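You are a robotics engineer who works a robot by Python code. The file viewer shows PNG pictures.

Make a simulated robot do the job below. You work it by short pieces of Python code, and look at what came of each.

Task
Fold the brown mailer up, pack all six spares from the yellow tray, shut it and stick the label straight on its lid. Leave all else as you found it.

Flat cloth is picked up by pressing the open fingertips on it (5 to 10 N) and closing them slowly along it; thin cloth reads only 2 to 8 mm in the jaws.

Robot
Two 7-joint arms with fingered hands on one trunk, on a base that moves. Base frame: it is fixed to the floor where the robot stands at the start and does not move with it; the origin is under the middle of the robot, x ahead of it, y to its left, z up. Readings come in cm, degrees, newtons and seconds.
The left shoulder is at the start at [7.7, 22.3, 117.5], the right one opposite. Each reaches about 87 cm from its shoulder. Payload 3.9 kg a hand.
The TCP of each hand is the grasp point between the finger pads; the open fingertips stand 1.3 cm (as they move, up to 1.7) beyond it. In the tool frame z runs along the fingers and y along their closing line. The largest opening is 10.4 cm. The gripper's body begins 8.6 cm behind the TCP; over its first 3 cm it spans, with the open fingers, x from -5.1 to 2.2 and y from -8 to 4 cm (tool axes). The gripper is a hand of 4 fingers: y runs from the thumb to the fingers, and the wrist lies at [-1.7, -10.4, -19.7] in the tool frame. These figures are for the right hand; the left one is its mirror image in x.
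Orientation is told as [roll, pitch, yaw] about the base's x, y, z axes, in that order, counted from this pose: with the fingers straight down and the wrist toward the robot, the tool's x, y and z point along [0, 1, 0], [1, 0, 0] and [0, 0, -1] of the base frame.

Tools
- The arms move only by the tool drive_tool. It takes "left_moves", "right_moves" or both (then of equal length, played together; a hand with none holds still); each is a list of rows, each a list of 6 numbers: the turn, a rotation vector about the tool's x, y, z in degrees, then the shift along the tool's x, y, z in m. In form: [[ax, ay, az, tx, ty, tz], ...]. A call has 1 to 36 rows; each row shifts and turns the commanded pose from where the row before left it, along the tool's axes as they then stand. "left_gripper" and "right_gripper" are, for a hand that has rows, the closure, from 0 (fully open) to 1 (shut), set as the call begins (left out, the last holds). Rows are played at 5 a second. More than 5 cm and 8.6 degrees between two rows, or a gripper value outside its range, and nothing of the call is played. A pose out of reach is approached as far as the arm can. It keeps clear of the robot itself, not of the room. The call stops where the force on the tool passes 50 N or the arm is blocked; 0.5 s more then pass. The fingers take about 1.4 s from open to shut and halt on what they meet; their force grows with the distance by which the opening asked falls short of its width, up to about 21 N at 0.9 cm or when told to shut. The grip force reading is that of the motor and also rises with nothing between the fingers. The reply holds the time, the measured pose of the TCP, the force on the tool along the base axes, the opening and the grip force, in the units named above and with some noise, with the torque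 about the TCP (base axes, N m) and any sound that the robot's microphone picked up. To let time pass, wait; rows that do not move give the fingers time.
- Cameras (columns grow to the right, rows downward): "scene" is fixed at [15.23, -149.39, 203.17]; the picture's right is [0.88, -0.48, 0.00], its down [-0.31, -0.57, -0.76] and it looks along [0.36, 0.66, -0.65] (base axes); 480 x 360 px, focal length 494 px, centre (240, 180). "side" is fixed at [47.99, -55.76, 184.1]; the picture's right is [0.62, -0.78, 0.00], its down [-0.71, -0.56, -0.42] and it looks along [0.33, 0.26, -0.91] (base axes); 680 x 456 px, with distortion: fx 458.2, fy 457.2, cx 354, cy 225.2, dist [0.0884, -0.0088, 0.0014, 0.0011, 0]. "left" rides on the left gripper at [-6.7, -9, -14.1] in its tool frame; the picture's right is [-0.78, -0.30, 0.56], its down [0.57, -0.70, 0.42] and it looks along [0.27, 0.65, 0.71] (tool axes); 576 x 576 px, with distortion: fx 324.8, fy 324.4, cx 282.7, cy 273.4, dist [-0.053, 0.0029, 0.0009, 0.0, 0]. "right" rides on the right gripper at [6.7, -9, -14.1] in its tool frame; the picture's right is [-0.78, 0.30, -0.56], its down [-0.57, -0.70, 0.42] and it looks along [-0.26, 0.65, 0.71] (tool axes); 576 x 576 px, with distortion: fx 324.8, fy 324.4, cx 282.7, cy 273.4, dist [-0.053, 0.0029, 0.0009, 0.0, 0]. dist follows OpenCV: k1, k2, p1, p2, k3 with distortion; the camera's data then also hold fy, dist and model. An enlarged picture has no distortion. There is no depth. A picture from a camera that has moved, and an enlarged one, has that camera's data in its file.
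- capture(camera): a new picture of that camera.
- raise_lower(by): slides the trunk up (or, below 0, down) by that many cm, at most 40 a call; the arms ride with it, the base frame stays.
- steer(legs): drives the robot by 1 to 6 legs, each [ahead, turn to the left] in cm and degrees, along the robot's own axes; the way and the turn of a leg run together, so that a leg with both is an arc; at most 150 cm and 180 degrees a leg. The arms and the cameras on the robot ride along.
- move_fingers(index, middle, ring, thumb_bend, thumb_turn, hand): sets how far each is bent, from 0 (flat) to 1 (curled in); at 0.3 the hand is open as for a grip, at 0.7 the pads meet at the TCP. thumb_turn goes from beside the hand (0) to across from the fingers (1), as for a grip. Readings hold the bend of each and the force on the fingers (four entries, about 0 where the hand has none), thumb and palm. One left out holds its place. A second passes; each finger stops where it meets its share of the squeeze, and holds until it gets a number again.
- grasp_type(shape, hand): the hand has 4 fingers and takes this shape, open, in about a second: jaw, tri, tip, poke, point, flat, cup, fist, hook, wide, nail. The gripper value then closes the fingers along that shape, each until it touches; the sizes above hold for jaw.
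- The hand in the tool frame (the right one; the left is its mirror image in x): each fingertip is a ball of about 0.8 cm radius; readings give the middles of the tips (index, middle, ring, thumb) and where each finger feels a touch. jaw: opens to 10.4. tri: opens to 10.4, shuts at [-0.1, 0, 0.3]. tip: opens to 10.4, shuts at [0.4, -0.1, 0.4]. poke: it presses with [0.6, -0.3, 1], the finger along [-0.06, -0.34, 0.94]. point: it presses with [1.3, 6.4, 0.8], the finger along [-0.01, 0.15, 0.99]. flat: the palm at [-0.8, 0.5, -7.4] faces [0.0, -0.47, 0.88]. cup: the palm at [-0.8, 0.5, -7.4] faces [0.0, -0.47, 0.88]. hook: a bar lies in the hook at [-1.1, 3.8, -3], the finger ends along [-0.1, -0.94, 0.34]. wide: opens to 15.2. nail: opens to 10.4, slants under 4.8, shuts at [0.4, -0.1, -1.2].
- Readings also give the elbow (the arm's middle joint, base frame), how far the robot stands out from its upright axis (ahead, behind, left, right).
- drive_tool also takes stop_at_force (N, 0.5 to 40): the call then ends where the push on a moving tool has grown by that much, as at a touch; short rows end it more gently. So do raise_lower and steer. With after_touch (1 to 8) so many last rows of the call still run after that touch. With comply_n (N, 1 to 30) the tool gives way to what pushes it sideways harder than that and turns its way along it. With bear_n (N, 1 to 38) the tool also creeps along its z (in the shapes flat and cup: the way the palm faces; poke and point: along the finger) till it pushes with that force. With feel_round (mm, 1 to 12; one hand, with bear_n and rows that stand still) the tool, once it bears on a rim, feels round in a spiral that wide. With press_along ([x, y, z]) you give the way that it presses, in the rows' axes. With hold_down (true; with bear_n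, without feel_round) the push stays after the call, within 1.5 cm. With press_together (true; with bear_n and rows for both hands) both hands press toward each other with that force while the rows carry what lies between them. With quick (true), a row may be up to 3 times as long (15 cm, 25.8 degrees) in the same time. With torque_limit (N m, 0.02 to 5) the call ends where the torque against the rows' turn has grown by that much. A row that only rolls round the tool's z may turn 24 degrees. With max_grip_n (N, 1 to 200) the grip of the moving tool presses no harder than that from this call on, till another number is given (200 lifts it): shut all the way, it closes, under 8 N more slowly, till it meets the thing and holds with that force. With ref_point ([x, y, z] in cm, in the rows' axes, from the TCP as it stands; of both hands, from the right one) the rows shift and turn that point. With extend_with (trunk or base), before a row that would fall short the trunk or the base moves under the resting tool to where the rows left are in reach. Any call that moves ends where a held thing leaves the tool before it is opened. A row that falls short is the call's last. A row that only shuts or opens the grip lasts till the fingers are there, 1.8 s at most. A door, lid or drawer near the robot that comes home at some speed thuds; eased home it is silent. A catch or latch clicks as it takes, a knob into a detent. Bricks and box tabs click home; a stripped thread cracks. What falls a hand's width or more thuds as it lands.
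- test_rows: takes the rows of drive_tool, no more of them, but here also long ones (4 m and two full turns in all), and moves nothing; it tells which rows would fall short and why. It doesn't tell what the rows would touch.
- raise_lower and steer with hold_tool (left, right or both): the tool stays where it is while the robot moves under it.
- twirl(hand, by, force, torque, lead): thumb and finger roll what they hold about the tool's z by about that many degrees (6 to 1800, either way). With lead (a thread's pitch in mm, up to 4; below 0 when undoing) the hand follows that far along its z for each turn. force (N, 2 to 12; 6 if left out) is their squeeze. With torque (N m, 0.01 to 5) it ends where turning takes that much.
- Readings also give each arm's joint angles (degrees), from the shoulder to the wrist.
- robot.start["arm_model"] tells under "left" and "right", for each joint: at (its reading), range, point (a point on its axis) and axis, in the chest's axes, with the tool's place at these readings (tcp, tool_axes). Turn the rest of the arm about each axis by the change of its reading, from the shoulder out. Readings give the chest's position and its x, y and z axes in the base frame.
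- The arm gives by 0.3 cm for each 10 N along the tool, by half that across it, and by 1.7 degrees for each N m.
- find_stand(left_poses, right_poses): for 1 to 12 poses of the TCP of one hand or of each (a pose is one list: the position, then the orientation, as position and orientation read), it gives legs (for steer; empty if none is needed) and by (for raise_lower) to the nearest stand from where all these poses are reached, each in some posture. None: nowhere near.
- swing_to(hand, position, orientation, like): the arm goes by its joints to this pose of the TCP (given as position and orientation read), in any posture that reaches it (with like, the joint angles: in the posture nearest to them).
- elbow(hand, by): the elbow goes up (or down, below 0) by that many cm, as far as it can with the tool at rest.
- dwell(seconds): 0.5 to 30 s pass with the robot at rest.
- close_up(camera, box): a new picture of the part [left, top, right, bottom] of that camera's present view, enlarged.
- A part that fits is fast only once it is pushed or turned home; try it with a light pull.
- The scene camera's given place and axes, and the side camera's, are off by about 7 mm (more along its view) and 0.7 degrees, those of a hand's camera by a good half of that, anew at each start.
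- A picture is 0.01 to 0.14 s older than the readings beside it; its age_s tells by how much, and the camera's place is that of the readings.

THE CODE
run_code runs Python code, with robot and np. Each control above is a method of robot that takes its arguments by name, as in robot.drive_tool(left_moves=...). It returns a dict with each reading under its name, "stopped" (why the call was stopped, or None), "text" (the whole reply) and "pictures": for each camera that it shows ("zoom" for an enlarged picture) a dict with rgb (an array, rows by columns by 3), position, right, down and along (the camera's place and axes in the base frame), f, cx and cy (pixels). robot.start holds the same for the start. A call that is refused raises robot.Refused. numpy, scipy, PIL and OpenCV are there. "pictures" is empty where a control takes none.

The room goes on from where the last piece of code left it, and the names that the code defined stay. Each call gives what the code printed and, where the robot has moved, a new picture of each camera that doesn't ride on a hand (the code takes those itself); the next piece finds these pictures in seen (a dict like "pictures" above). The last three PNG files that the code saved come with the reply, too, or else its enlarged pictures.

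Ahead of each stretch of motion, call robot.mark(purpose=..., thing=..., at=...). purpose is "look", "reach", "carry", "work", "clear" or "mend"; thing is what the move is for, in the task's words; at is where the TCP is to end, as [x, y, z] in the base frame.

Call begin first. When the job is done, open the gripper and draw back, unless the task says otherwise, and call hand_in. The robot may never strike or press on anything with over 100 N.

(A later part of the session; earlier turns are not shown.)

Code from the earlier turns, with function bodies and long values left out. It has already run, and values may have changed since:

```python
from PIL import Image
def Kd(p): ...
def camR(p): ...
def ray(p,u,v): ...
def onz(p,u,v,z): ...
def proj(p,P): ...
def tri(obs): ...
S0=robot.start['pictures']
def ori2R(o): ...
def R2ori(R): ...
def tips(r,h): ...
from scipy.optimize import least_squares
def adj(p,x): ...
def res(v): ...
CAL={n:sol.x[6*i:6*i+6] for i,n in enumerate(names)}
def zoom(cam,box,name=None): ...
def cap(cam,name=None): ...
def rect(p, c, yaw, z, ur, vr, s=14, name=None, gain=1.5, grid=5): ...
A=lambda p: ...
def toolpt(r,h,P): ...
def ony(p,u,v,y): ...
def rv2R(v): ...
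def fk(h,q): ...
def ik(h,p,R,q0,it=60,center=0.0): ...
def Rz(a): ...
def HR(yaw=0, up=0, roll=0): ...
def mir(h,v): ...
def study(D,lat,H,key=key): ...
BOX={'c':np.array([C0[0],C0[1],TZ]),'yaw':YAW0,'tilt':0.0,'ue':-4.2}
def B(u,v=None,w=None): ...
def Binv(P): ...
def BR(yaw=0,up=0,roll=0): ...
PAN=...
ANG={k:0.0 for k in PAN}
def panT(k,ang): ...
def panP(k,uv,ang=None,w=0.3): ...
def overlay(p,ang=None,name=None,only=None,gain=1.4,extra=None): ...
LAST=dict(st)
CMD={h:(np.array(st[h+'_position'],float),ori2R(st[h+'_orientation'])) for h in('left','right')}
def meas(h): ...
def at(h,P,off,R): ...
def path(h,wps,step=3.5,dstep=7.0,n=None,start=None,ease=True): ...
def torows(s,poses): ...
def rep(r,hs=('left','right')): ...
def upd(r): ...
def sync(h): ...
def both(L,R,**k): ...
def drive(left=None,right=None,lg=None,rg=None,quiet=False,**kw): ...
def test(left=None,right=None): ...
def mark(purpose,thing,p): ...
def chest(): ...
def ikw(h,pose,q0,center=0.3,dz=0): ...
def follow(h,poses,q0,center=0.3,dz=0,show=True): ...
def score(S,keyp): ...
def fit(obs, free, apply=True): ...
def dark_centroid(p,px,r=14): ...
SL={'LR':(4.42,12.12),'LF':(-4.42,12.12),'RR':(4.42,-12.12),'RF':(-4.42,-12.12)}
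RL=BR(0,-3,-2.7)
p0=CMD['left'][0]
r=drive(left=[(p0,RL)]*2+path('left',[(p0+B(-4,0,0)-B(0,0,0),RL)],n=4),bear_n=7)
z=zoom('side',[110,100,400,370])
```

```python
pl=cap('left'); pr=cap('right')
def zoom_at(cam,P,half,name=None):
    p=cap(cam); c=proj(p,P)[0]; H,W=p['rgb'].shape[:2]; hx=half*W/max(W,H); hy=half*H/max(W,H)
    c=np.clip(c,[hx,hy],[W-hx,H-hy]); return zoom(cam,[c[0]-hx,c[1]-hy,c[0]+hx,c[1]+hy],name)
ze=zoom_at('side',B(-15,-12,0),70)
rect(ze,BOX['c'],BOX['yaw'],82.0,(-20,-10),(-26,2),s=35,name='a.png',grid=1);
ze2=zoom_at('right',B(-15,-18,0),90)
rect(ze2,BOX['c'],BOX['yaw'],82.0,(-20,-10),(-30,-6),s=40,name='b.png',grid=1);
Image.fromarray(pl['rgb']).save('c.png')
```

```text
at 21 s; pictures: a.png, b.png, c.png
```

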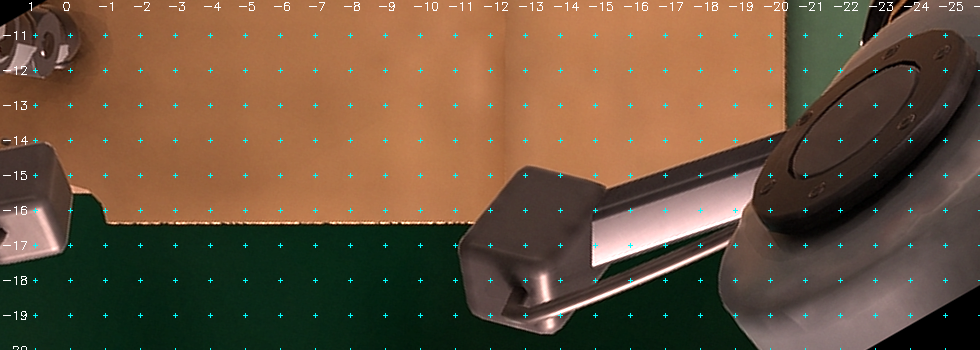

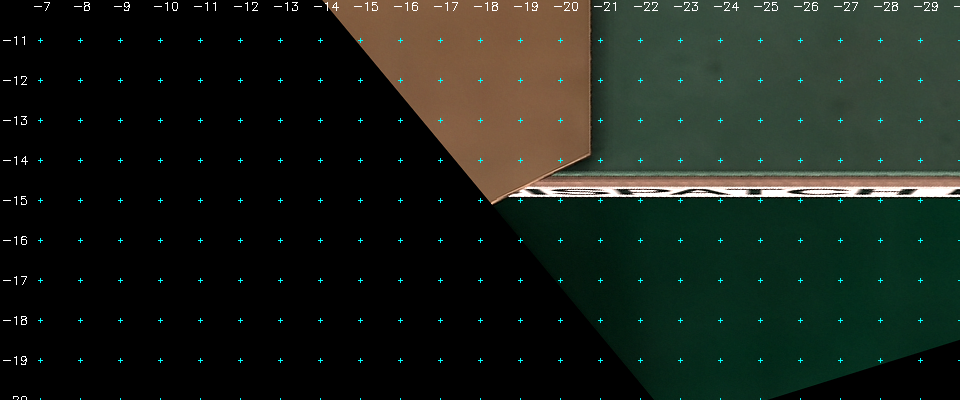

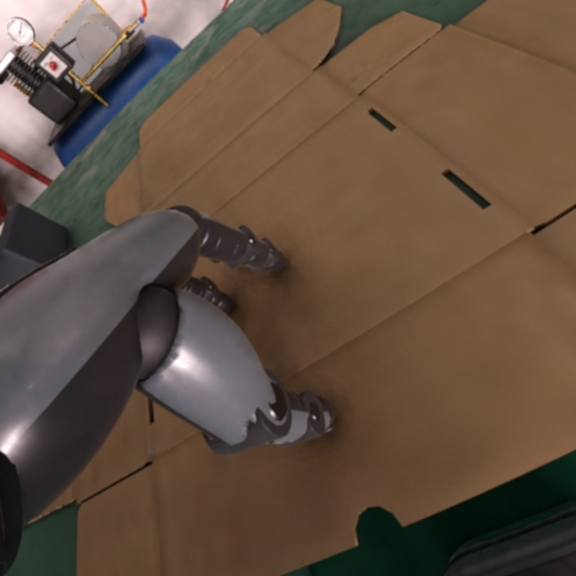

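```python
HC={}
for n in('left','right'):
    Rc=camR(S0[n]); HC[n]=np.r_[Rc@CAL[n][:3],Rc@CAL[n][3:]]
def fix(p):
    n=p['name']
    if n in('side','scene'): return adj(p,CAL[n])
    Rc=camR(p); return adj(p,np.r_[Rc.T@HC[n][:3],Rc.T@HC[n][3:]])
def zoom(cam,box,name=None):
    r=robot.close_up(camera=cam,box=[int(round(b)) for b in box]); p=dict(r['pictures']['zoom']); p['name']=cam
    if name: Image.fromarray(p['rgb']).save(name)
    return fix(p)
def cap(cam,name=None):
    r=robot.capture(camera=cam); p=dict(r['pictures'][cam]); p['name']=cam
    if name: Image.fromarray(p['rgb']).save(name)
    return fix(p)
pl=cap('left'); pr=cap('right'); overlay(pl,name='a.png',gain=1); overlay(pr,name='b.png',gain=1)
FLAT=np.array([-1.06,10.6,-1.9]); FIDX=np.array([1.57,9.26,-2.03]); FRING=np.array([-3.89,9.77,-2.26]); FTH=np.array([4.18,5.64,-4.67])
Rf=BR(30,30)
print((np.array([FIDX,FLAT,FRING,FTH,[-1.7,-10.4,-19.7],[6.7,-9,-14.1]])-FRING)@(Rz(-BOX['yaw'])@Rf).T)
Rw=[at('right',(-17,-14,8),FRING,BR(22,18)),at('right',(-19,-8,0),FRING,Rf),at('right',(-18,-7,-1.8),FRING,Rf),at('right',(-16.2,-7,-1.8),FRING,Rf),at('right',(-16,-7,1.5),FRING,Rf),at('right',(-12,-7,5),FRING,Rf),at('right',(-6,-7,5.5),FRING,Rf)]
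P=path('right',Rw); print(len(P)); test(right=P)
follow('right',Rw,[0,100,-40,120,0,0,100]);
```

```text
[[ -3.01   4.57  -0.45]
 [ -0.64   2.9    0.1 ]
 [  0.     0.     0.  ]
 [ -8.18   4.6    0.02]
 [-23.77 -11.2    5.02]
 [-24.5   -1.92   0.87]]
19
right hand would fall short: row 1, 2, 3, 4, 5, 6, 7, 11, 12, 13, 14 (row 1: joint 2, 4 at its end (1 is at the shoulder); short by 1.2 cm and 1.0 degrees; another posture of the arm reaches the last pose; with extend_with the robot looks for a place from which the rows are in reach)
right fingertips at the last pose, as now bent (base frame): [[55.9, -14.7, 87.1], [58.6, -16.0, 87.7], [59.6, -18.8, 87.6], [50.8, -15.5, 87.6]]
[-42.  58. -43. 129. -69. -26.  89.] err 0.0 margin 15
[ -24.   50.  -55.  102. -118.  -29.  140.] err 0.0 margin 32
[ -21.   47.  -56.   97. -119.  -29.  141.] err 0.0 margin 31
[ -19.   46.  -55.   97. -118.  -27.  141.] err 0.0 margin 31
[ -24.   48.  -52.  104. -115.  -24.  135.] err 0.0 margin 37
[ -26.   46.  -44.  109. -107.  -15.  126.] err 0.0 margin 35
[ -22.   37.  -38.  105. -101.   -5.  118.] err 0.0 margin 39
at 21 s; pictures: scene, side, a.png, b.png
```

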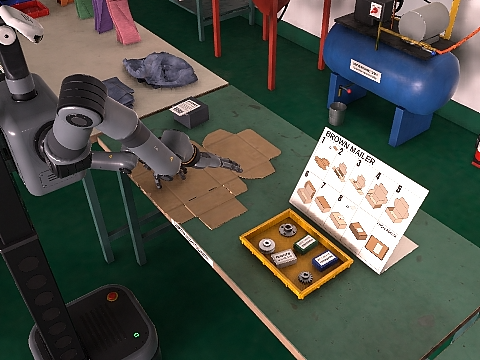

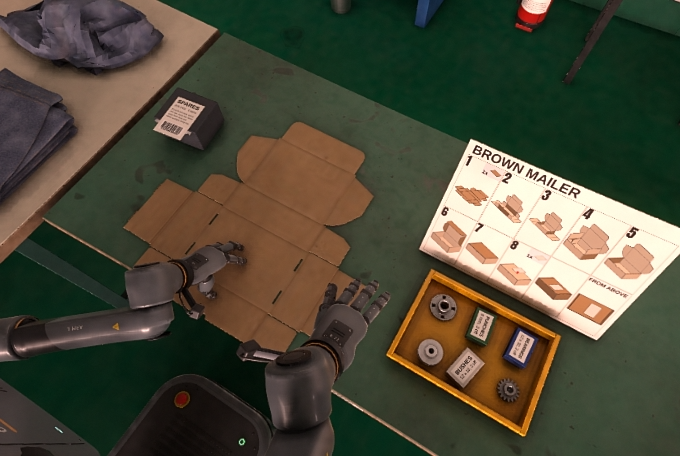

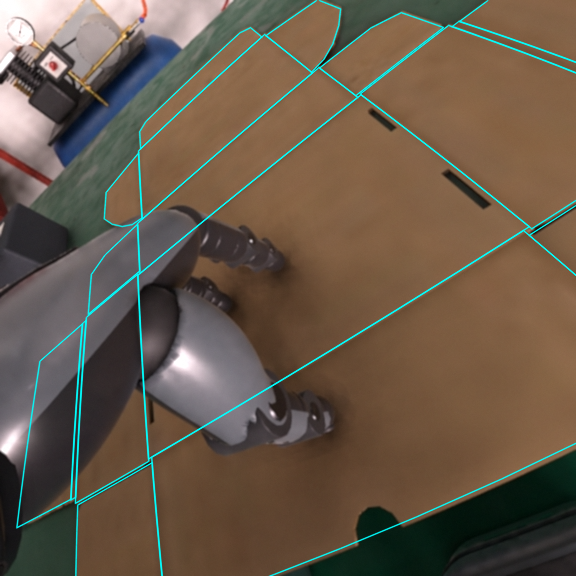

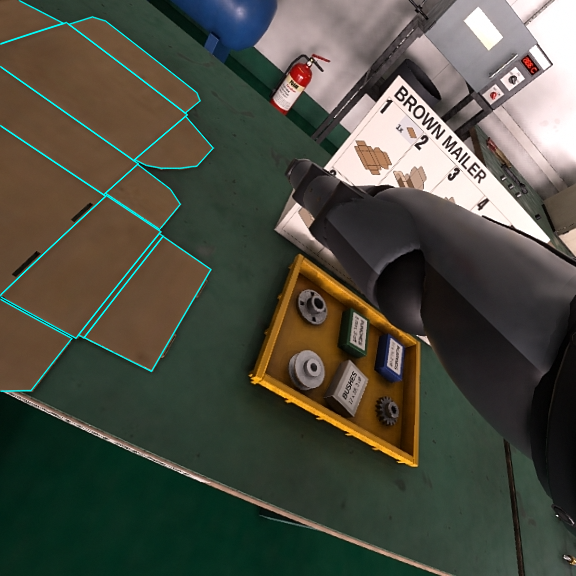

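```python
ztr=zoom('right',[240,245,460,465])
mark('reach','brown mailer',B(2.5,0,1.4))
RL=BR(0,0,-1.5)
drive(left=path('left',[(B(-5,0,2.6),RL),(B(0,0,2.6),RL),(B(2.5,0,1.9),RL)]),quiet=True)
r=drive(left=[CMD['left']]*3,bear_n=8); print(r['left_touch'],r['left_fingertips'])
def simswing(h,q1,pts,n=8):
    q0=np.array(LAST[h+'_joint angles']); c,Rc=chest()
    for s in np.linspace(0,1,n):
        p,R,P,_=fk(h,q0+(q1-q0)*s); print(Binv(c+Rc@(p+R@pts[0])),'wrist',Binv(c+Rc@P[5]),'elbow',Binv(c+Rc@P[3]))
pre=at('right',(-20.5,-9,1.5),FRING,Rf)
for q0 in([0,100,-40,120,0,0,100],[0,80,-60,100,-60,-20,100],[-10,60,-50,100,-100,-20,120]):
    q,e,m=ikw('right',pre,q0,center=0.05); print(q.round(0),e,m)
q1,_,_=ikw('right',pre,[-10,60,-50,100,-100,-20,120],center=0.05)
simswing('right',q1,[FRING])
```

```text
t 23.3 stopped None []
  left pos [ 66.62 -10.51  83.4 ] box [2.27 0.08 1.4 ] ori [-2.0, 1.4, 8.6] err [0. 0. 0.] 0.0 F [-2.5, 0.0, 5.1] open 8.69 ff [0.1, 0.0, 0.0, 0.0, 5.3, 0.0] q [15.0, 12.0, -46.0, 94.0, -8.0, -72.0, 56.0]
[None, None, None, [-0.35, -4.32, 1.14]] [[-1.21, 6.19, 0.09], [1.06, 8.51, -0.29], [3.45, 5.91, -0.06], [-0.11, -3.72, 0.22]]
[-61.   7. -22. 104. -58.  28.  35.] 0.00043036537617901035 5.267006952534381
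[ -17.   58.  -67.  105. -107.  -38.  135.] 1.055441027682619e-06 37.42850610231079
[ -21.   57.  -62.  105. -111.  -35.  136.] 3.3901225115974627e-06 35.7347249294628
[  0.14 -35.83  26.14] wrist [-20.02 -33.09  43.52] elbow [-43.08 -39.77  68.77]
[  0.76 -36.37  23.19] wrist [-20.63 -35.24  39.23] elbow [-42.88 -44.71  64.1 ]
[  0.12 -36.3   19.14] wrist [-22.28 -36.61  33.78] elbow [-43.33 -48.46  58.46]
[ -1.83 -34.9   14.32] wrist [-25.02 -36.7   27.55] elbow [-44.45 -50.8   52.2 ]
[ -5.05 -31.59   9.33] wrist [-28.82 -35.17  21.1 ] elbow [-46.19 -51.59  45.7 ]
[ -9.4  -26.08   4.97] wrist [-33.51 -31.85  15.04] elbow [-48.45 -50.79  39.35]
[-14.64 -18.41   2.09] wrist [-38.8  -26.78  10.  ] elbow [-51.03 -48.44  33.51]
[-20.5  -9.    1.5] wrist [-44.3  -20.19   6.46] elbow [-53.73 -44.67  28.5 ]
at 23 s; pictures: scene, side, 064_zoom.png
```

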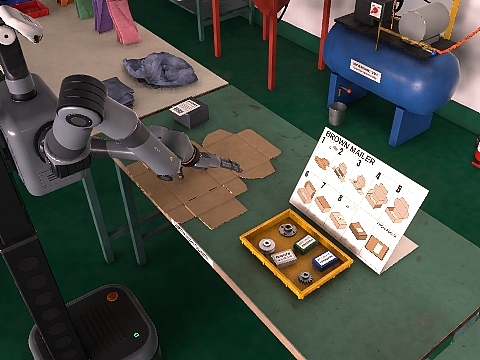

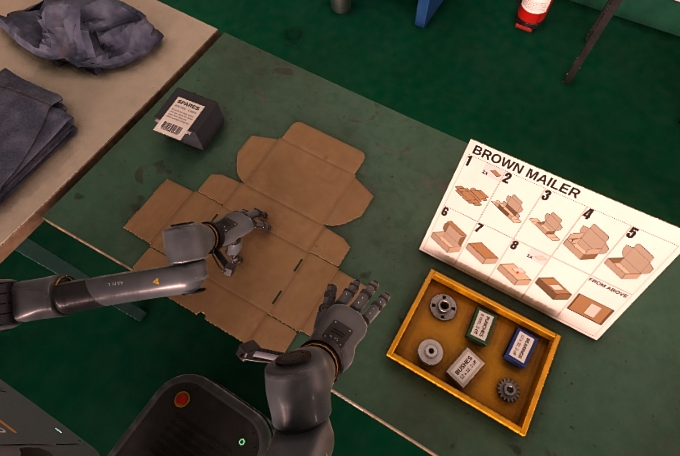

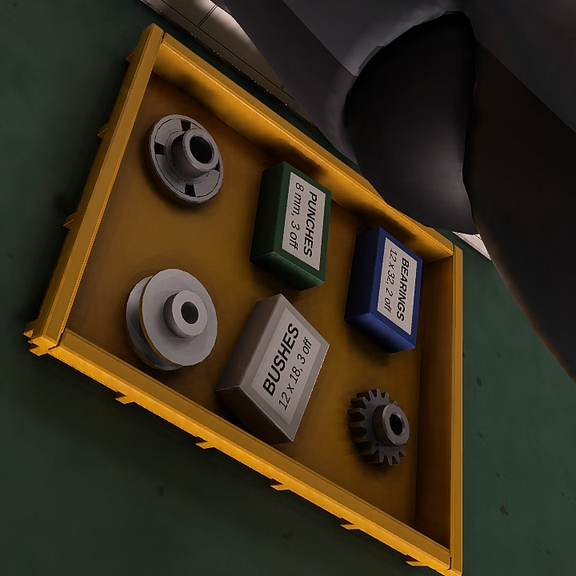

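```python
pre=at('right',(-21,-9.5,4.5),FRING,Rf)
q1,_,_=ikw('right',pre,[-10,60,-50,100,-100,-20,120],center=0.05)
goal=at('right',(-16.3,-7,-1.6),FRING,Rf)
mark('reach','brown mailer front wall',goal)
r=upd(robot.swing_to(hand='right',position=pre[0].tolist(),orientation=R2ori(pre[1]).tolist(),like=q1.tolist())); CMD['right']=pre; rep(r)
P=path('right',[at('right',(-19.5,-8,-0.5),FRING,Rf),at('right',(-18,-7.3,-1.6),FRING,Rf),at('right',(-16.6,-7,-1.6),FRING,Rf)],step=2.5)
test(right=P+path('right',[at('right',(-16,-7,1.5),FRING,Rf),at('right',(-12,-7,5),FRING,Rf),at('right',(-6,-7,5.5),FRING,Rf)],start=P[-1]))
if not r['stopped']:
    r=drive(right=P); print(Binv(tips(r,'right')))
pr=cap('right','a.png'); pl=cap('left','b.png')
```

```text
t 26.6 stopped None []
  left pos [ 66.73 -10.54  83.42] box [2.38 0.04 1.42] ori [-2.0, 1.5, 8.5] err [ 0.11 -0.03  0.02] 0.1 F [-0.9, -0.5, 7.9] open 8.57 ff [0.0, 0.0, 0.1, 0.0, 8.0, 0.0] q [15.0, 12.0, -46.0, 94.0, -8.0, -72.0, 56.0]
  right pos [ 36.76 -25.07  79.76] box [-29.45  -9.77  -2.24] ori [0.1, -29.9, 38.8] err [-0.16  0.    0.1 ] 0.2 F [-0.7, -0.5, 0.1] open 0.02 ff [0.1, 0.0, 0.1, 0.0, 0.1, 0.1] q [-24.0, 61.0, -61.0, 112.0, -108.0, -35.0, 132.0]
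every row is in reach
right fingertips at the last pose, as now bent (base frame): [[55.8, -14.7, 87.0], [58.5, -16.0, 87.6], [59.5, -18.8, 87.5], [50.7, -15.5, 87.5]]
t 28.1 stopped None []
  right pos [ 40.89 -22.03  73.35] box [-24.91  -7.39  -8.65] ori [0.1, -29.9, 38.8] err [ 0.   -0.1  -0.21] 0.2 F [1.2, -0.4, 0.5] open 0.02 ff [0.1, 0.0, 0.0, 0.0, 0.0, 0.1] q [-15.0, 49.0, -63.0, 97.0, -110.0, -32.0, 137.0]
[[-19.62  -2.52  -2.27]
 [-17.24  -4.19  -1.72]
 [-16.6   -7.08  -1.83]
 [-24.78  -2.5   -1.78]]
at 28 s; pictures: scene, side, a.png, b.png
```

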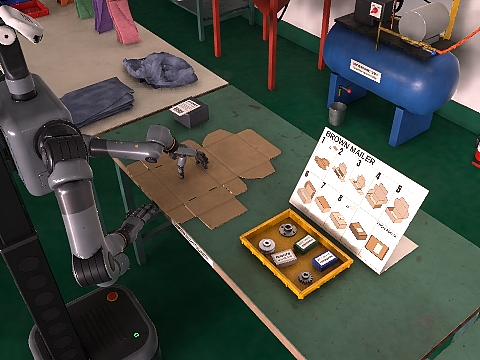

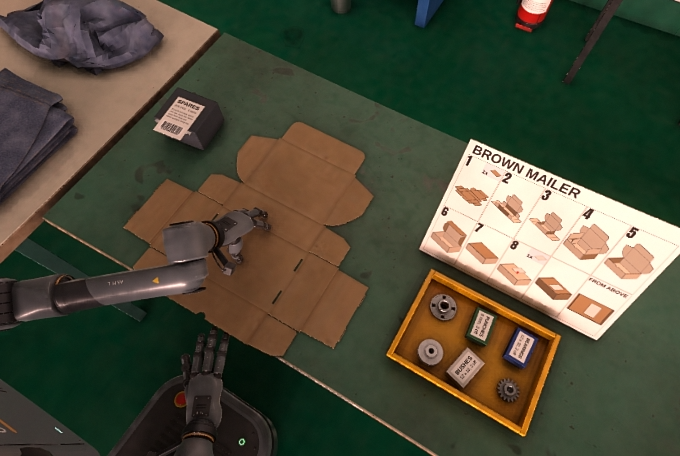

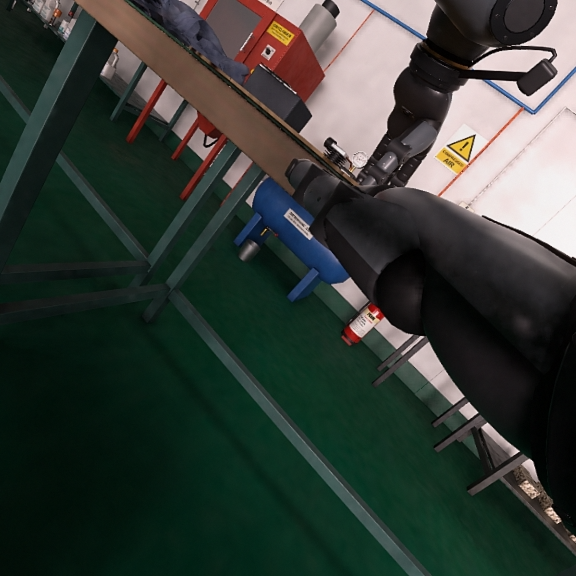

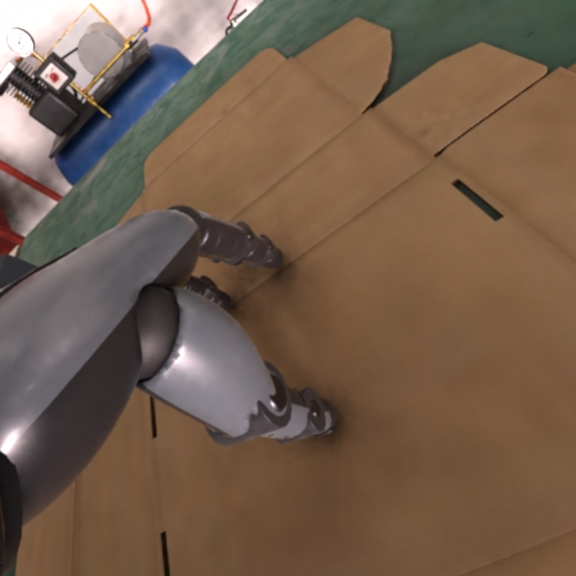

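```python
def arcF(th,r=6.0,off=1.2):
    t=np.radians(th); return (-8.35-r*np.cos(t)-off*np.sin(t),-7,0.3+r*np.sin(t)-off*np.cos(t))
mark('work','brown mailer front wall',at('right',arcF(110),FRING,Rf))
P=path('right',[at('right',(-16.1,-7,-0.9),FRING,Rf),at('right',(-16.1,-7,1.3),FRING,Rf),at('right',arcF(35,6.3),FRING,Rf)],step=0.9)
r=drive(right=P); print(Binv(tips(r,'right')),r['right_touch'] if 'right_touch' in r else None,r['left_ft_force'])
z=zoom('side',[110,130,400,400]); ANG['front']=35; overlay(z,name='a.png');
```

```text
t 30.2 stopped None []
  right pos [ 43.17 -21.71  77.88] box [-22.61  -7.42  -4.12] ori [0.2, -29.8, 38.8] err [-0.09 -0.14 -0.21] 0.3 F [-3.0, -0.6, -4.2] open 0.02 ff [0.1, 0.9, 4.4, 0.1, 0.0, 0.1] q [-17.0, 52.0, -58.0, 106.0, -102.0, -27.0, 127.0]
[[-17.31  -2.55   2.25]
 [-15.05  -4.3    2.98]
 [-14.48  -7.2    2.74]
 [-22.47  -2.53   2.75]] [None, [-1.67, 11.09, -2.76], [-4.47, 10.13, -3.02], None] [4.7, -0.1, 9.5]
at 30 s; pictures: scene, side, a.png
```

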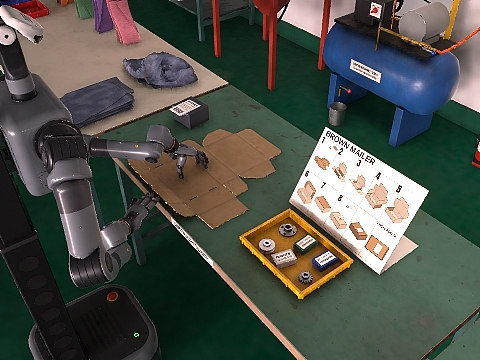

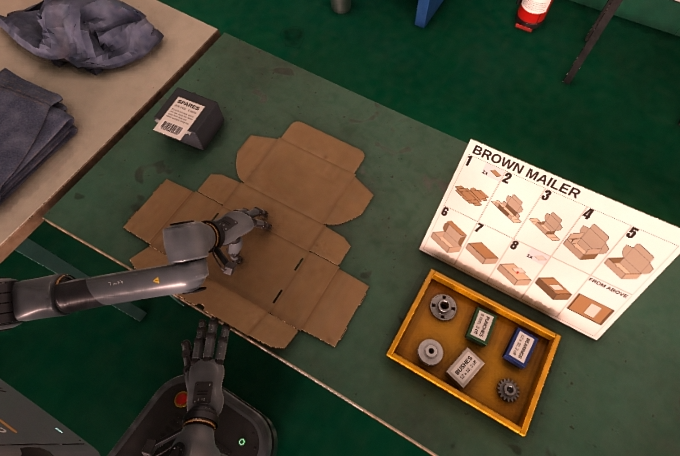

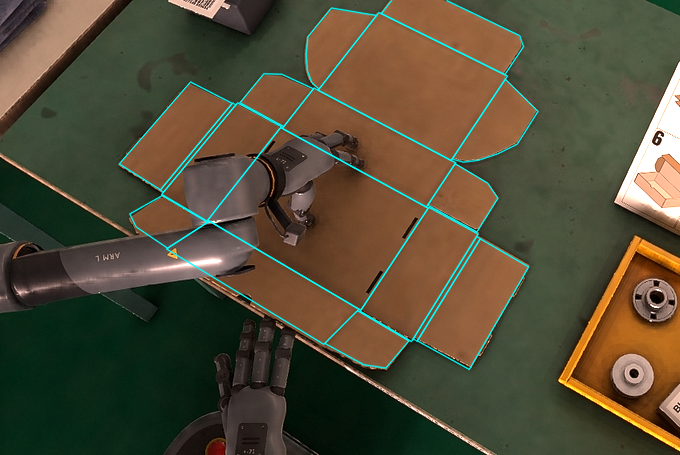

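```python
zc=zoom('scene',[115,115,285,240]); overlay(zc,name='a.png')
pl=cap('left'); overlay(pl,name='b.png',gain=1)
pr=cap('right','c.png')
print(LAST['left_finger forces'],LAST['left_position'],LAST['left_orientation'],LAST.get('left_touch'))
```

```text
[0.1, 0.1, 0.0, 0.0, 9.3, 0.0] [66.82, -10.52, 83.6] [-2.1, 1.1, 8.6] [None, None, None, [-0.28, -4.48, 1.17]]
at 30 s; pictures: a.png, b.png, c.png
```

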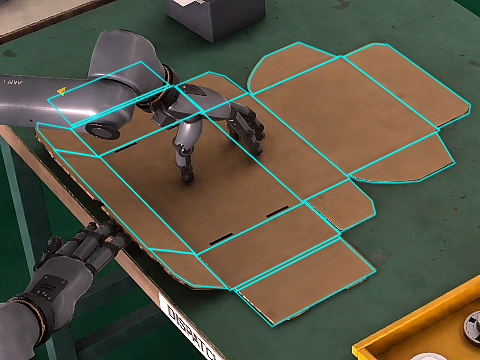

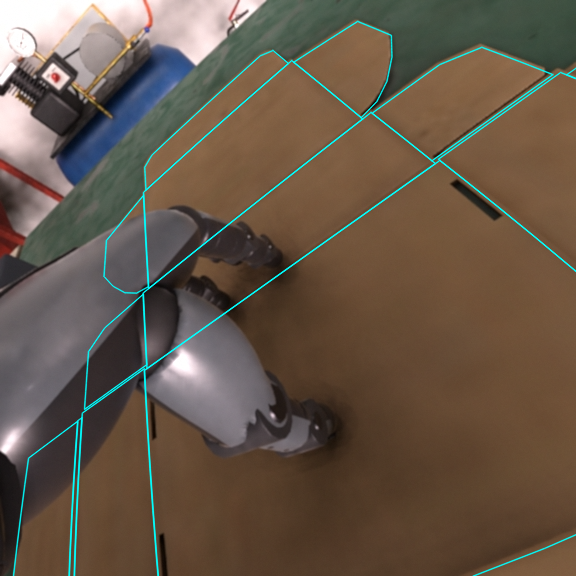

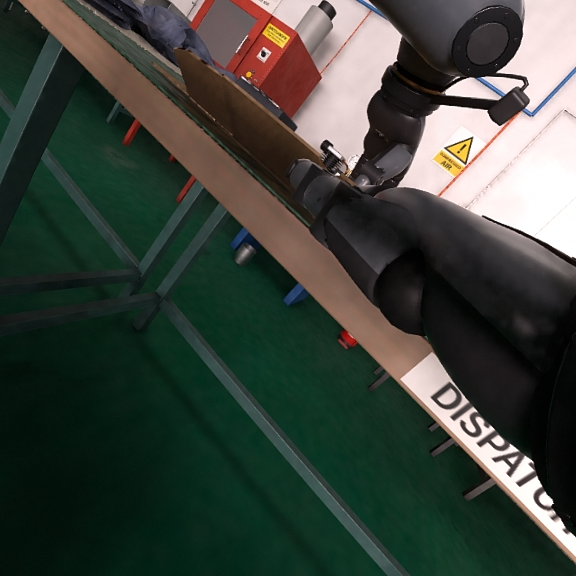

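```python
def arcF(th,r=6.3,off=1.2,v=-5):
    t=np.radians(th); return (-8.35-r*np.cos(t)-off*np.sin(t),v,0.3+r*np.sin(t)-off*np.cos(t))
L1=(CMD['left'][0]+[0,0,-0.35],CMD['left'][1])
P=[at('right',arcF(a,v=v),FRING,Rf) for a,v in((40,-6.8),(50,-6.3),(60,-5.8),(70,-5.3),(80,-5))]
r=drive(left=[L1],right=P); print(r.get('right_touch'),r.get('left_touch'))
z=zoom('side',[110,130,400,400]); ANG['front']=80; overlay(z,name='a.png');
P=[at('right',arcF(a),FRING,Rf) for a in(90,100,108,113,113)]
if abs(r['right_ft_force'][0])<9:
    r=drive(right=P); print(r.get('right_touch'),r['left_ft_force'])
    z=zoom('side',[110,130,400,400]); ANG['front']=113; overlay(z,name='b.png');
    zc=zoom('scene',[115,115,285,240]); overlay(zc,name='c.png');
```

```text
t 31.9 stopped None []
  left pos [ 66.65 -10.56  83.44] box [2.3  0.03 1.44] ori [-2.1, 1.4, 8.5] err [ 0.03 -0.05  0.39] 0.1 F [-0.7, 1.1, 14.3] open 8.13 ff [0.0, 0.1, 0.0, 0.1, 14.3, 0.1] q [16.0, 12.0, -46.0, 94.0, -8.0, -72.0, 56.0]
  right pos [ 46.22 -19.14  81.38] box [-19.2   -5.35  -0.62] ori [0.3, -30.0, 38.2] err [-0.27 -0.09 -0.07] 0.5 F [-3.3, -3.1, -2.9] open 0.02 ff [0.0, 0.0, 5.1, 0.0, 0.0, 0.1] q [-20.0, 46.0, -52.0, 110.0, -88.0, -20.0, 109.0]
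[None, None, [-4.4, 10.38, -2.14], None] [None, None, None, [-0.44, -3.81, 1.29]]
t 33.4 stopped None []
  right pos [ 49.71 -18.49  81.89] box [-15.65  -5.24  -0.11] ori [0.0, -30.1, 38.8] err [-0.37  0.    0.16] 0.1 F [-3.0, -1.0, -1.7] open 0.02 ff [0.0, 0.0, 5.1, 0.1, 0.0, 0.0] q [-17.0, 43.0, -50.0, 109.0, -81.0, -18.0, 102.0]
[None, None, [-4.38, 10.65, -2.56], None] [-0.8, 1.8, 13.6]
at 33 s; pictures: scene, side, a.png, b.png, c.png
```

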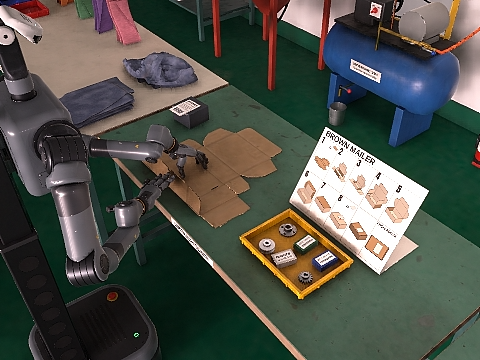

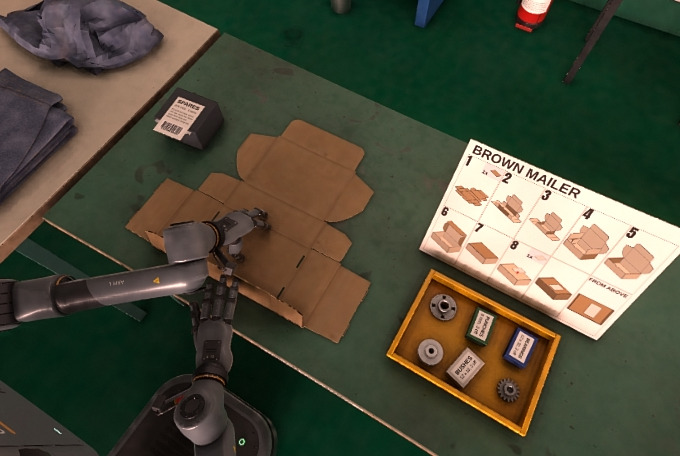

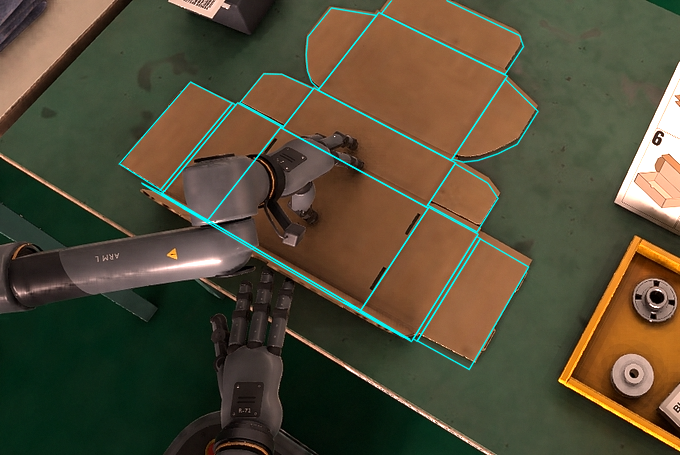

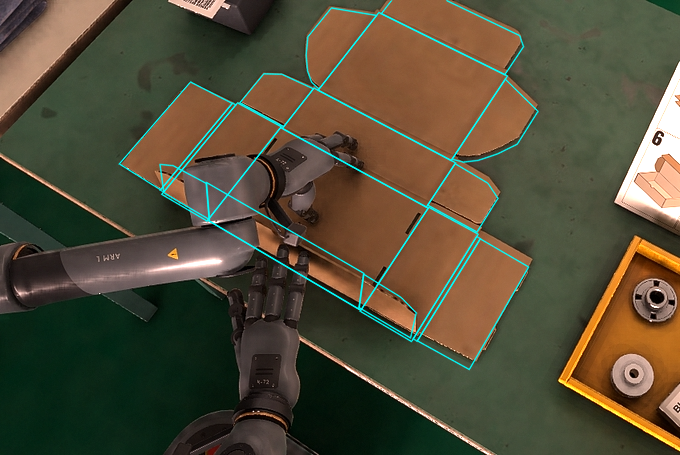

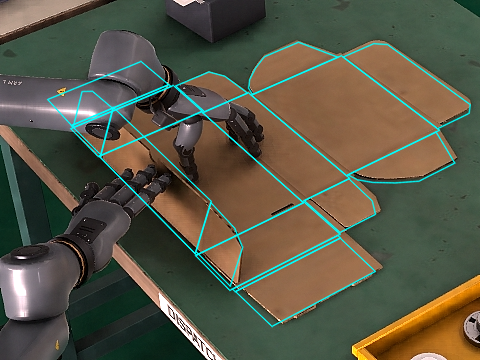

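```python
from scipy.ndimage import map_coordinates, gaussian_filter
from scipy.optimize import minimize
def getv(free): return [BOX['c'][0] if f=='x' else BOX['c'][1] if f=='y' else BOX[f] if f in('yaw','tilt') else ANG[f] for f in free]
def putv(free,x):
    for f,a in zip(free,x):
        if f=='x': BOX['c']=np.array([a,BOX['c'][1],BOX['c'][2]])
        elif f=='y': BOX['c']=np.array([BOX['c'][0],a,BOX['c'][2]])
        elif f in('yaw','tilt'): BOX[f]=float(a)
        else: ANG[f]=float(a)
def grads(p,s):
    key='g%g'%s
    if key not in p:
        I=np.log(p['rgb'].astype(float)+12); ch=[I[...,0],2*(I[...,0]-I[...,1])]
        p[key]=[(gaussian_filter(c,s,order=(0,1)),gaussian_filter(c,s,order=(1,0))) for c in ch]
    return p[key]
def edgescore(pics,pans,s):
    segs=[]
    for k in pans:
        P=B(panP(k,PAN[k][3],w=0.2)); n=len(P)
        for i in range(n if k=='base' else n-1):
            m=max(2,int(np.linalg.norm(P[i]-P[(i+1)%n])*1.5)); a=np.linspace(P[i],P[(i+1)%n],m+1); segs.append(np.stack([a[:-1],a[1:]],1))
    S=np.concatenate(segs); tot=0
    for p in pics:
        ok=((S[:,0]-p['position'])@np.array(p['along']))>4
        if not ok.any(): continue
        a=proj(p,S[ok,0]); b=proj(p,S[ok,1]); c=(a+b)/2; t=b-a; t/=np.linalg.norm(t,axis=1)[:,None]+1e-9
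        g2=0
        for gx,gy in grads(p,s):
            g2=g2+(map_coordinates(gx,[c[:,1],c[:,0]],order=1)*-t[:,1]+map_coordinates(gy,[c[:,1],c[:,0]],order=1)*t[:,0])**2
        tot+=np.tanh(np.sqrt(g2)*s*5).sum()
    return tot
def autofit(pics,pans,free,scales=(5,2.5,1.3)):
    x=np.array(getv(free)); sc=np.array([0.3 if f in'xy' else 0.7 if f in('yaw','tilt') else 2 for f in free])
    for s in scales:
        def f(d): putv(free,x+d*sc); return -edgescore(pics,pans,s)
        o=minimize(f,np.zeros(len(x)),method='Nelder-Mead',options={'initial_simplex':np.r_[np.zeros((1,len(x))),np.eye(len(x))*s/3],'xatol':0.03,'fatol':0.02,'maxfev':300}); x=x+o.x*sc
    putv(free,x); print({f:round(float(a),2) for f,a in zip(free,x)},round(-o.fun,1))
def scan(pics,pans,f,lo,hi,s=1.5):
    A_=np.arange(lo,hi+0.1,1.0); v=[]
    for a in A_: putv([f],[a]); v.append(edgescore(pics,pans,s))
    v=np.array(v); i=int(v.argmax()); putv([f],[A_[i]])
    pk=[(A_[j],round(v[j],1)) for j in range(1,len(v)-1) if v[j]>=v[j-1] and v[j]>=v[j+1]]; pk.sort(key=lambda t:-t[1]); print(f,A_[i],[(float(a),float(b)) for a,b in pk[:3]])
autofit([z,zc],['iR','iL','wL','wR','flap','eBL','eBR'],['x','y','yaw'])
scan([z,zc],['front','eFR','eFL'],'front',80,125); A1=ANG['front']
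r=drive(right=[at('right',arcF(a),FRING,Rf) for a in(100,88,76,72,72)])
z=zoom('side',[110,130,400,400]); zc=zoom('scene',[115,115,285,240])
scan([z,zc],['front','eFR','eFL'],'front',50,115); overlay(z,name='a.png'); overlay(zc,name='b.png');
```

```text
{'x': 65.12, 'y': -10.91, 'yaw': 10.01} 430.2
front 80.0 [(98.0, 107.7), (91.0, 90.8), (116.0, 49.1)]
t 34.9 stopped None []
  right pos [ 46.72 -19.25  81.57] box [-19.57  -5.01  -0.43] ori [-0.7, -31.0, 39.2] err [0.15 0.13 0.49] 1.2 F [-2.4, 0.2, 5.7] open 0.02 ff [0.0, 0.0, 7.0, 0.1, 0.1, 0.0] q [-20.0, 46.0, -51.0, 110.0, -93.0, -20.0, 113.0]
front 71.0 [(71.0, 145.0), (59.0, 134.6), (81.0, 97.4)]
at 35 s; pictures: scene, side, a.png, b.png
```

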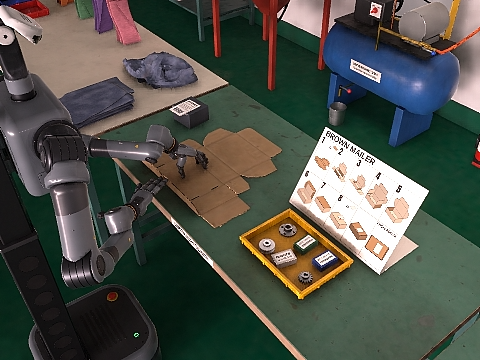

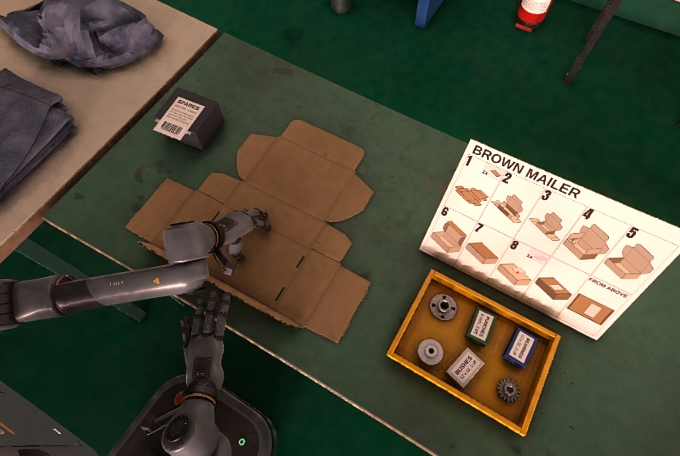

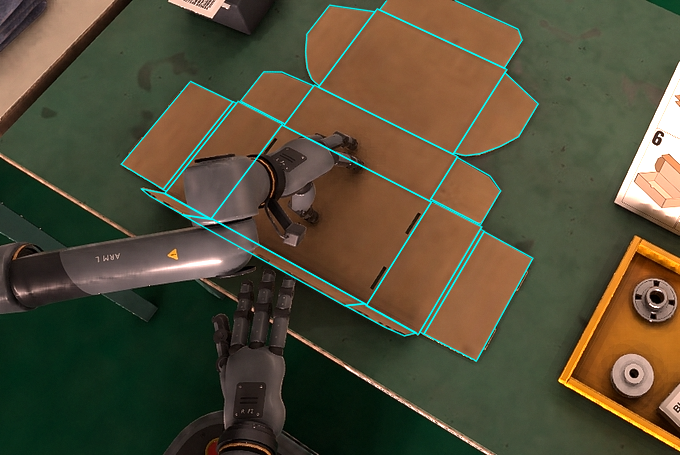

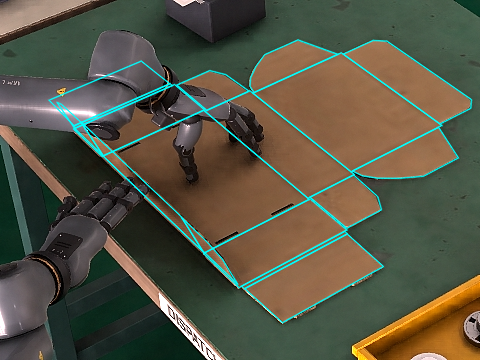

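```python
print(LAST.get('right_touch'),LAST['right_fingertips'],LAST['right_torque'],LAST['right_bend'])
T=tips(LAST,'right'); print(Binv(T))
p,R=meas('right'); print('touch',Binv(p+R@np.array(LAST['right_touch'][2])))
za=zoom_at('side',T[2],32,'a.png'); zb_=zoom_at('scene',T[2],24,'b.png'); pr=cap('right'); overlay(pr,name='c.png',only=['front','eFL','eFR'],gain=1.6);
```

```text
[None, None, [-4.38, 10.88, -2.94], None] [[1.6, 9.34, -2.03], [-1.12, 10.52, -1.91], [-3.96, 10.05, -3.05], [4.18, 5.64, -4.67]] [0.11, -0.69, 0.02] [0.01, 0.0, 0.0, 0.33, 0.0]
[[-14.27  -0.19   6.1 ]
 [-12.02  -2.05   6.64]
 [-11.52  -5.01   7.4 ]
 [-19.49  -0.11   6.43]]
touch [-10.65  -5.01   7.74]
at 35 s; pictures: a.png, b.png, c.png
```

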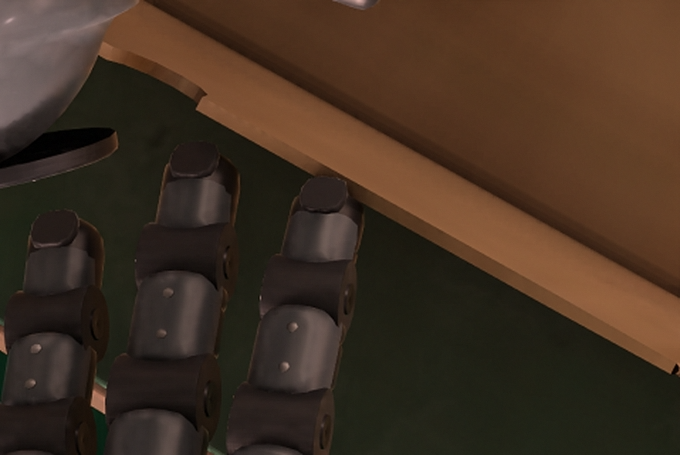

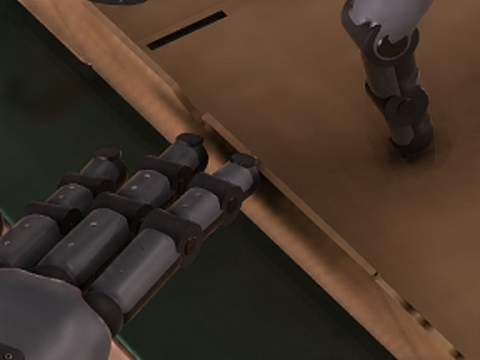

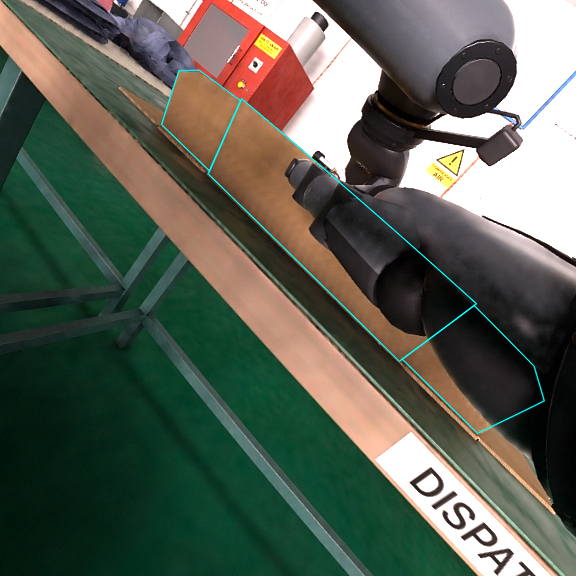

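```python
p,R=CMD['right']; eu=B(1,0,0)-B(0,0,0); ez=np.array([0,0,1.])
mark('mend','brown mailer front wall',p+ez*1.3-eu*2.2)
r=drive(right=[(p+ez*1.2-eu*0.2,R),(p+ez*1.5-eu*1.2,R),(p+ez*1.2-eu*2.4,R)]); print(r.get('right_touch'),Binv(tips(r,'right')))
z=zoom('side',[110,130,400,400]); zc=zoom('scene',[115,115,285,240]); pr=cap('right')
scan([z,zc,pr],['front','eFR','eFL'],'front',30,115); overlay(z,name='a.png'); overlay(zc,name='b.png');
```

```text
t 36.0 stopped None []
  right pos [ 44.08 -19.73  82.34] box [-22.25  -5.02   0.34] ori [-0.1, -30.0, 38.8] err [-0.13  0.07  0.06] 0.1 F [-0.6, -0.1, -0.1] open 0.02 ff [0.0, 0.0, 0.1, 0.0, 0.0, 0.0] q [-24.0, 48.0, -52.0, 114.0, -92.0, -21.0, 111.0]
None [[-16.95  -0.34   6.64]
 [-14.56  -2.08   7.26]
 [-14.34  -4.98   6.26]
 [-22.03  -0.12   7.2 ]]
front 50.0 [(50.0, 195.1), (62.0, 121.1), (81.0, 121.0)]
at 36 s; pictures: scene, side, a.png, b.png
```

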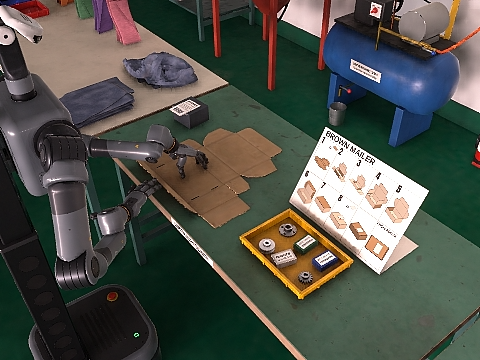

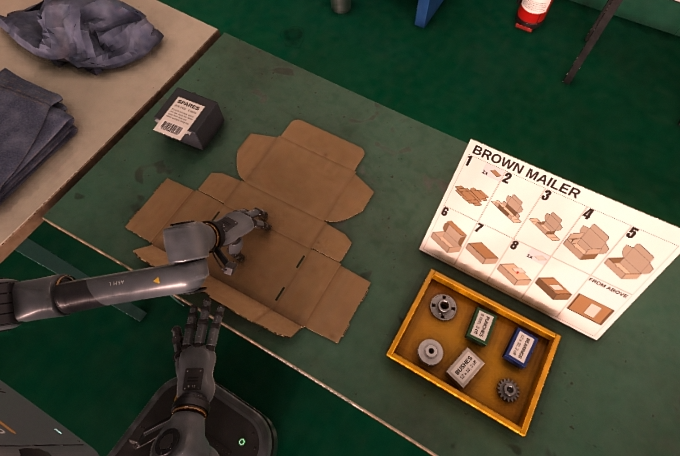

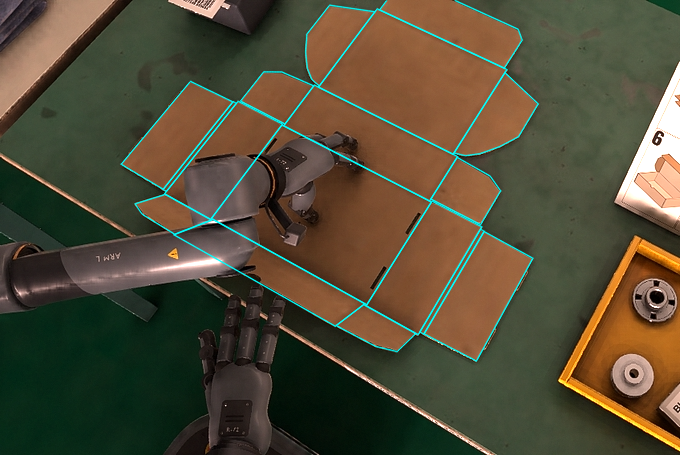

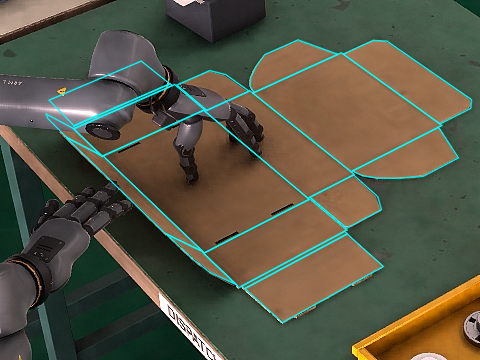

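```python
mark('work','brown mailer front wall',at('right',arcF(140,5.3),FRING,BR(25,30)))
Rf=BR(25,30)
pL,RL=CMD['left']; d=B(4.2,0,0)-B(0,0,0)
Lp=[(pL+ez*1.3,RL),(pL+ez*1.5+d*0.5,RL),(pL+ez*1.2+d,RL),(pL+ez*0.4+d,RL),(pL+d,RL)]
Rp=path('right',[at('right',(-15.8,-5,5.2),FRING,BR(28,30)),at('right',(-15,-5,3.4),FRING,Rf),at('right',(-13.6,-5,3.1),FRING,Rf)],n=5)
r=drive(left=Lp,right=Rp)
r=drive(right=[at('right',arcF(a,5.3),FRING,Rf) for a in(55,68,80,92,104,116,126,135,142,142)]); print(r.get('right_touch'),r['left_ft_force'],Binv(tips(r,'right')))
z=zoom('side',[110,130,400,400]); zc=zoom('scene',[115,115,285,240]); pr=cap('right'); pl=cap('left')
autofit([z,zc],['iR','iL','wL','wR','flap','eBL','eBR'],['x','y','yaw'])
scan([z,zc,pl],['front','eFR','eFL'],'front',105,160); overlay(z,name='a.png'); overlay(zc,name='b.png');
```

```text
t 37.5 stopped None []
  left pos [70.88 -9.78 83.45] box [5.87 0.12 1.45] ori [-2.0, 1.3, 8.9] err [ 0.12 -0.    0.4 ] 0.3 F [0.2, 1.3, 12.2] open 7.92 ff [0.1, 0.1, 0.0, 0.0, 12.1, 0.1] q [23.0, 14.0, -46.0, 86.0, -2.0, -69.0, 58.0]
  right pos [ 44.36 -19.07  78.36] box [-21.86  -4.42  -3.64] ori [0.0, -30.2, 35.0] err [0.   0.15 0.1 ] 0.2 F [0.4, 0.2, -0.3] open 0.02 ff [0.0, 0.0, 0.0, 0.1, 0.0, 0.1] q [-21.0, 43.0, -54.0, 105.0, -98.0, -26.0, 118.0]
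t 40.0 stopped None []
  right pos [ 52.97 -17.58  80.15] box [-13.12  -4.45  -1.85] ori [-0.2, -30.9, 35.3] err [0.06 0.13 0.48] 0.9 F [-2.2, -0.1, 2.0] open 0.02 ff [0.0, 0.7, 2.9, 0.0, 0.1, 0.1] q [-16.0, 36.0, -47.0, 102.0, -84.0, -16.0, 103.0]
[None, [-1.27, 10.84, -1.27], [-4.1, 9.97, -2.01], None] [0.1, 0.1, 11.4] [[ -7.64  -0.14   4.55]
 [ -5.37  -2.02   5.19]
 [ -4.97  -4.98   5.33]
 [-12.7    0.39   5.04]]
{'x': 65.33, 'y': -10.91, 'yaw': 10.65} 430.7
front 125.0 [(125.0, 105.5), (118.0, 86.8), (114.0, 84.3)]
at 40 s; pictures: scene, side, a.png, b.png
```

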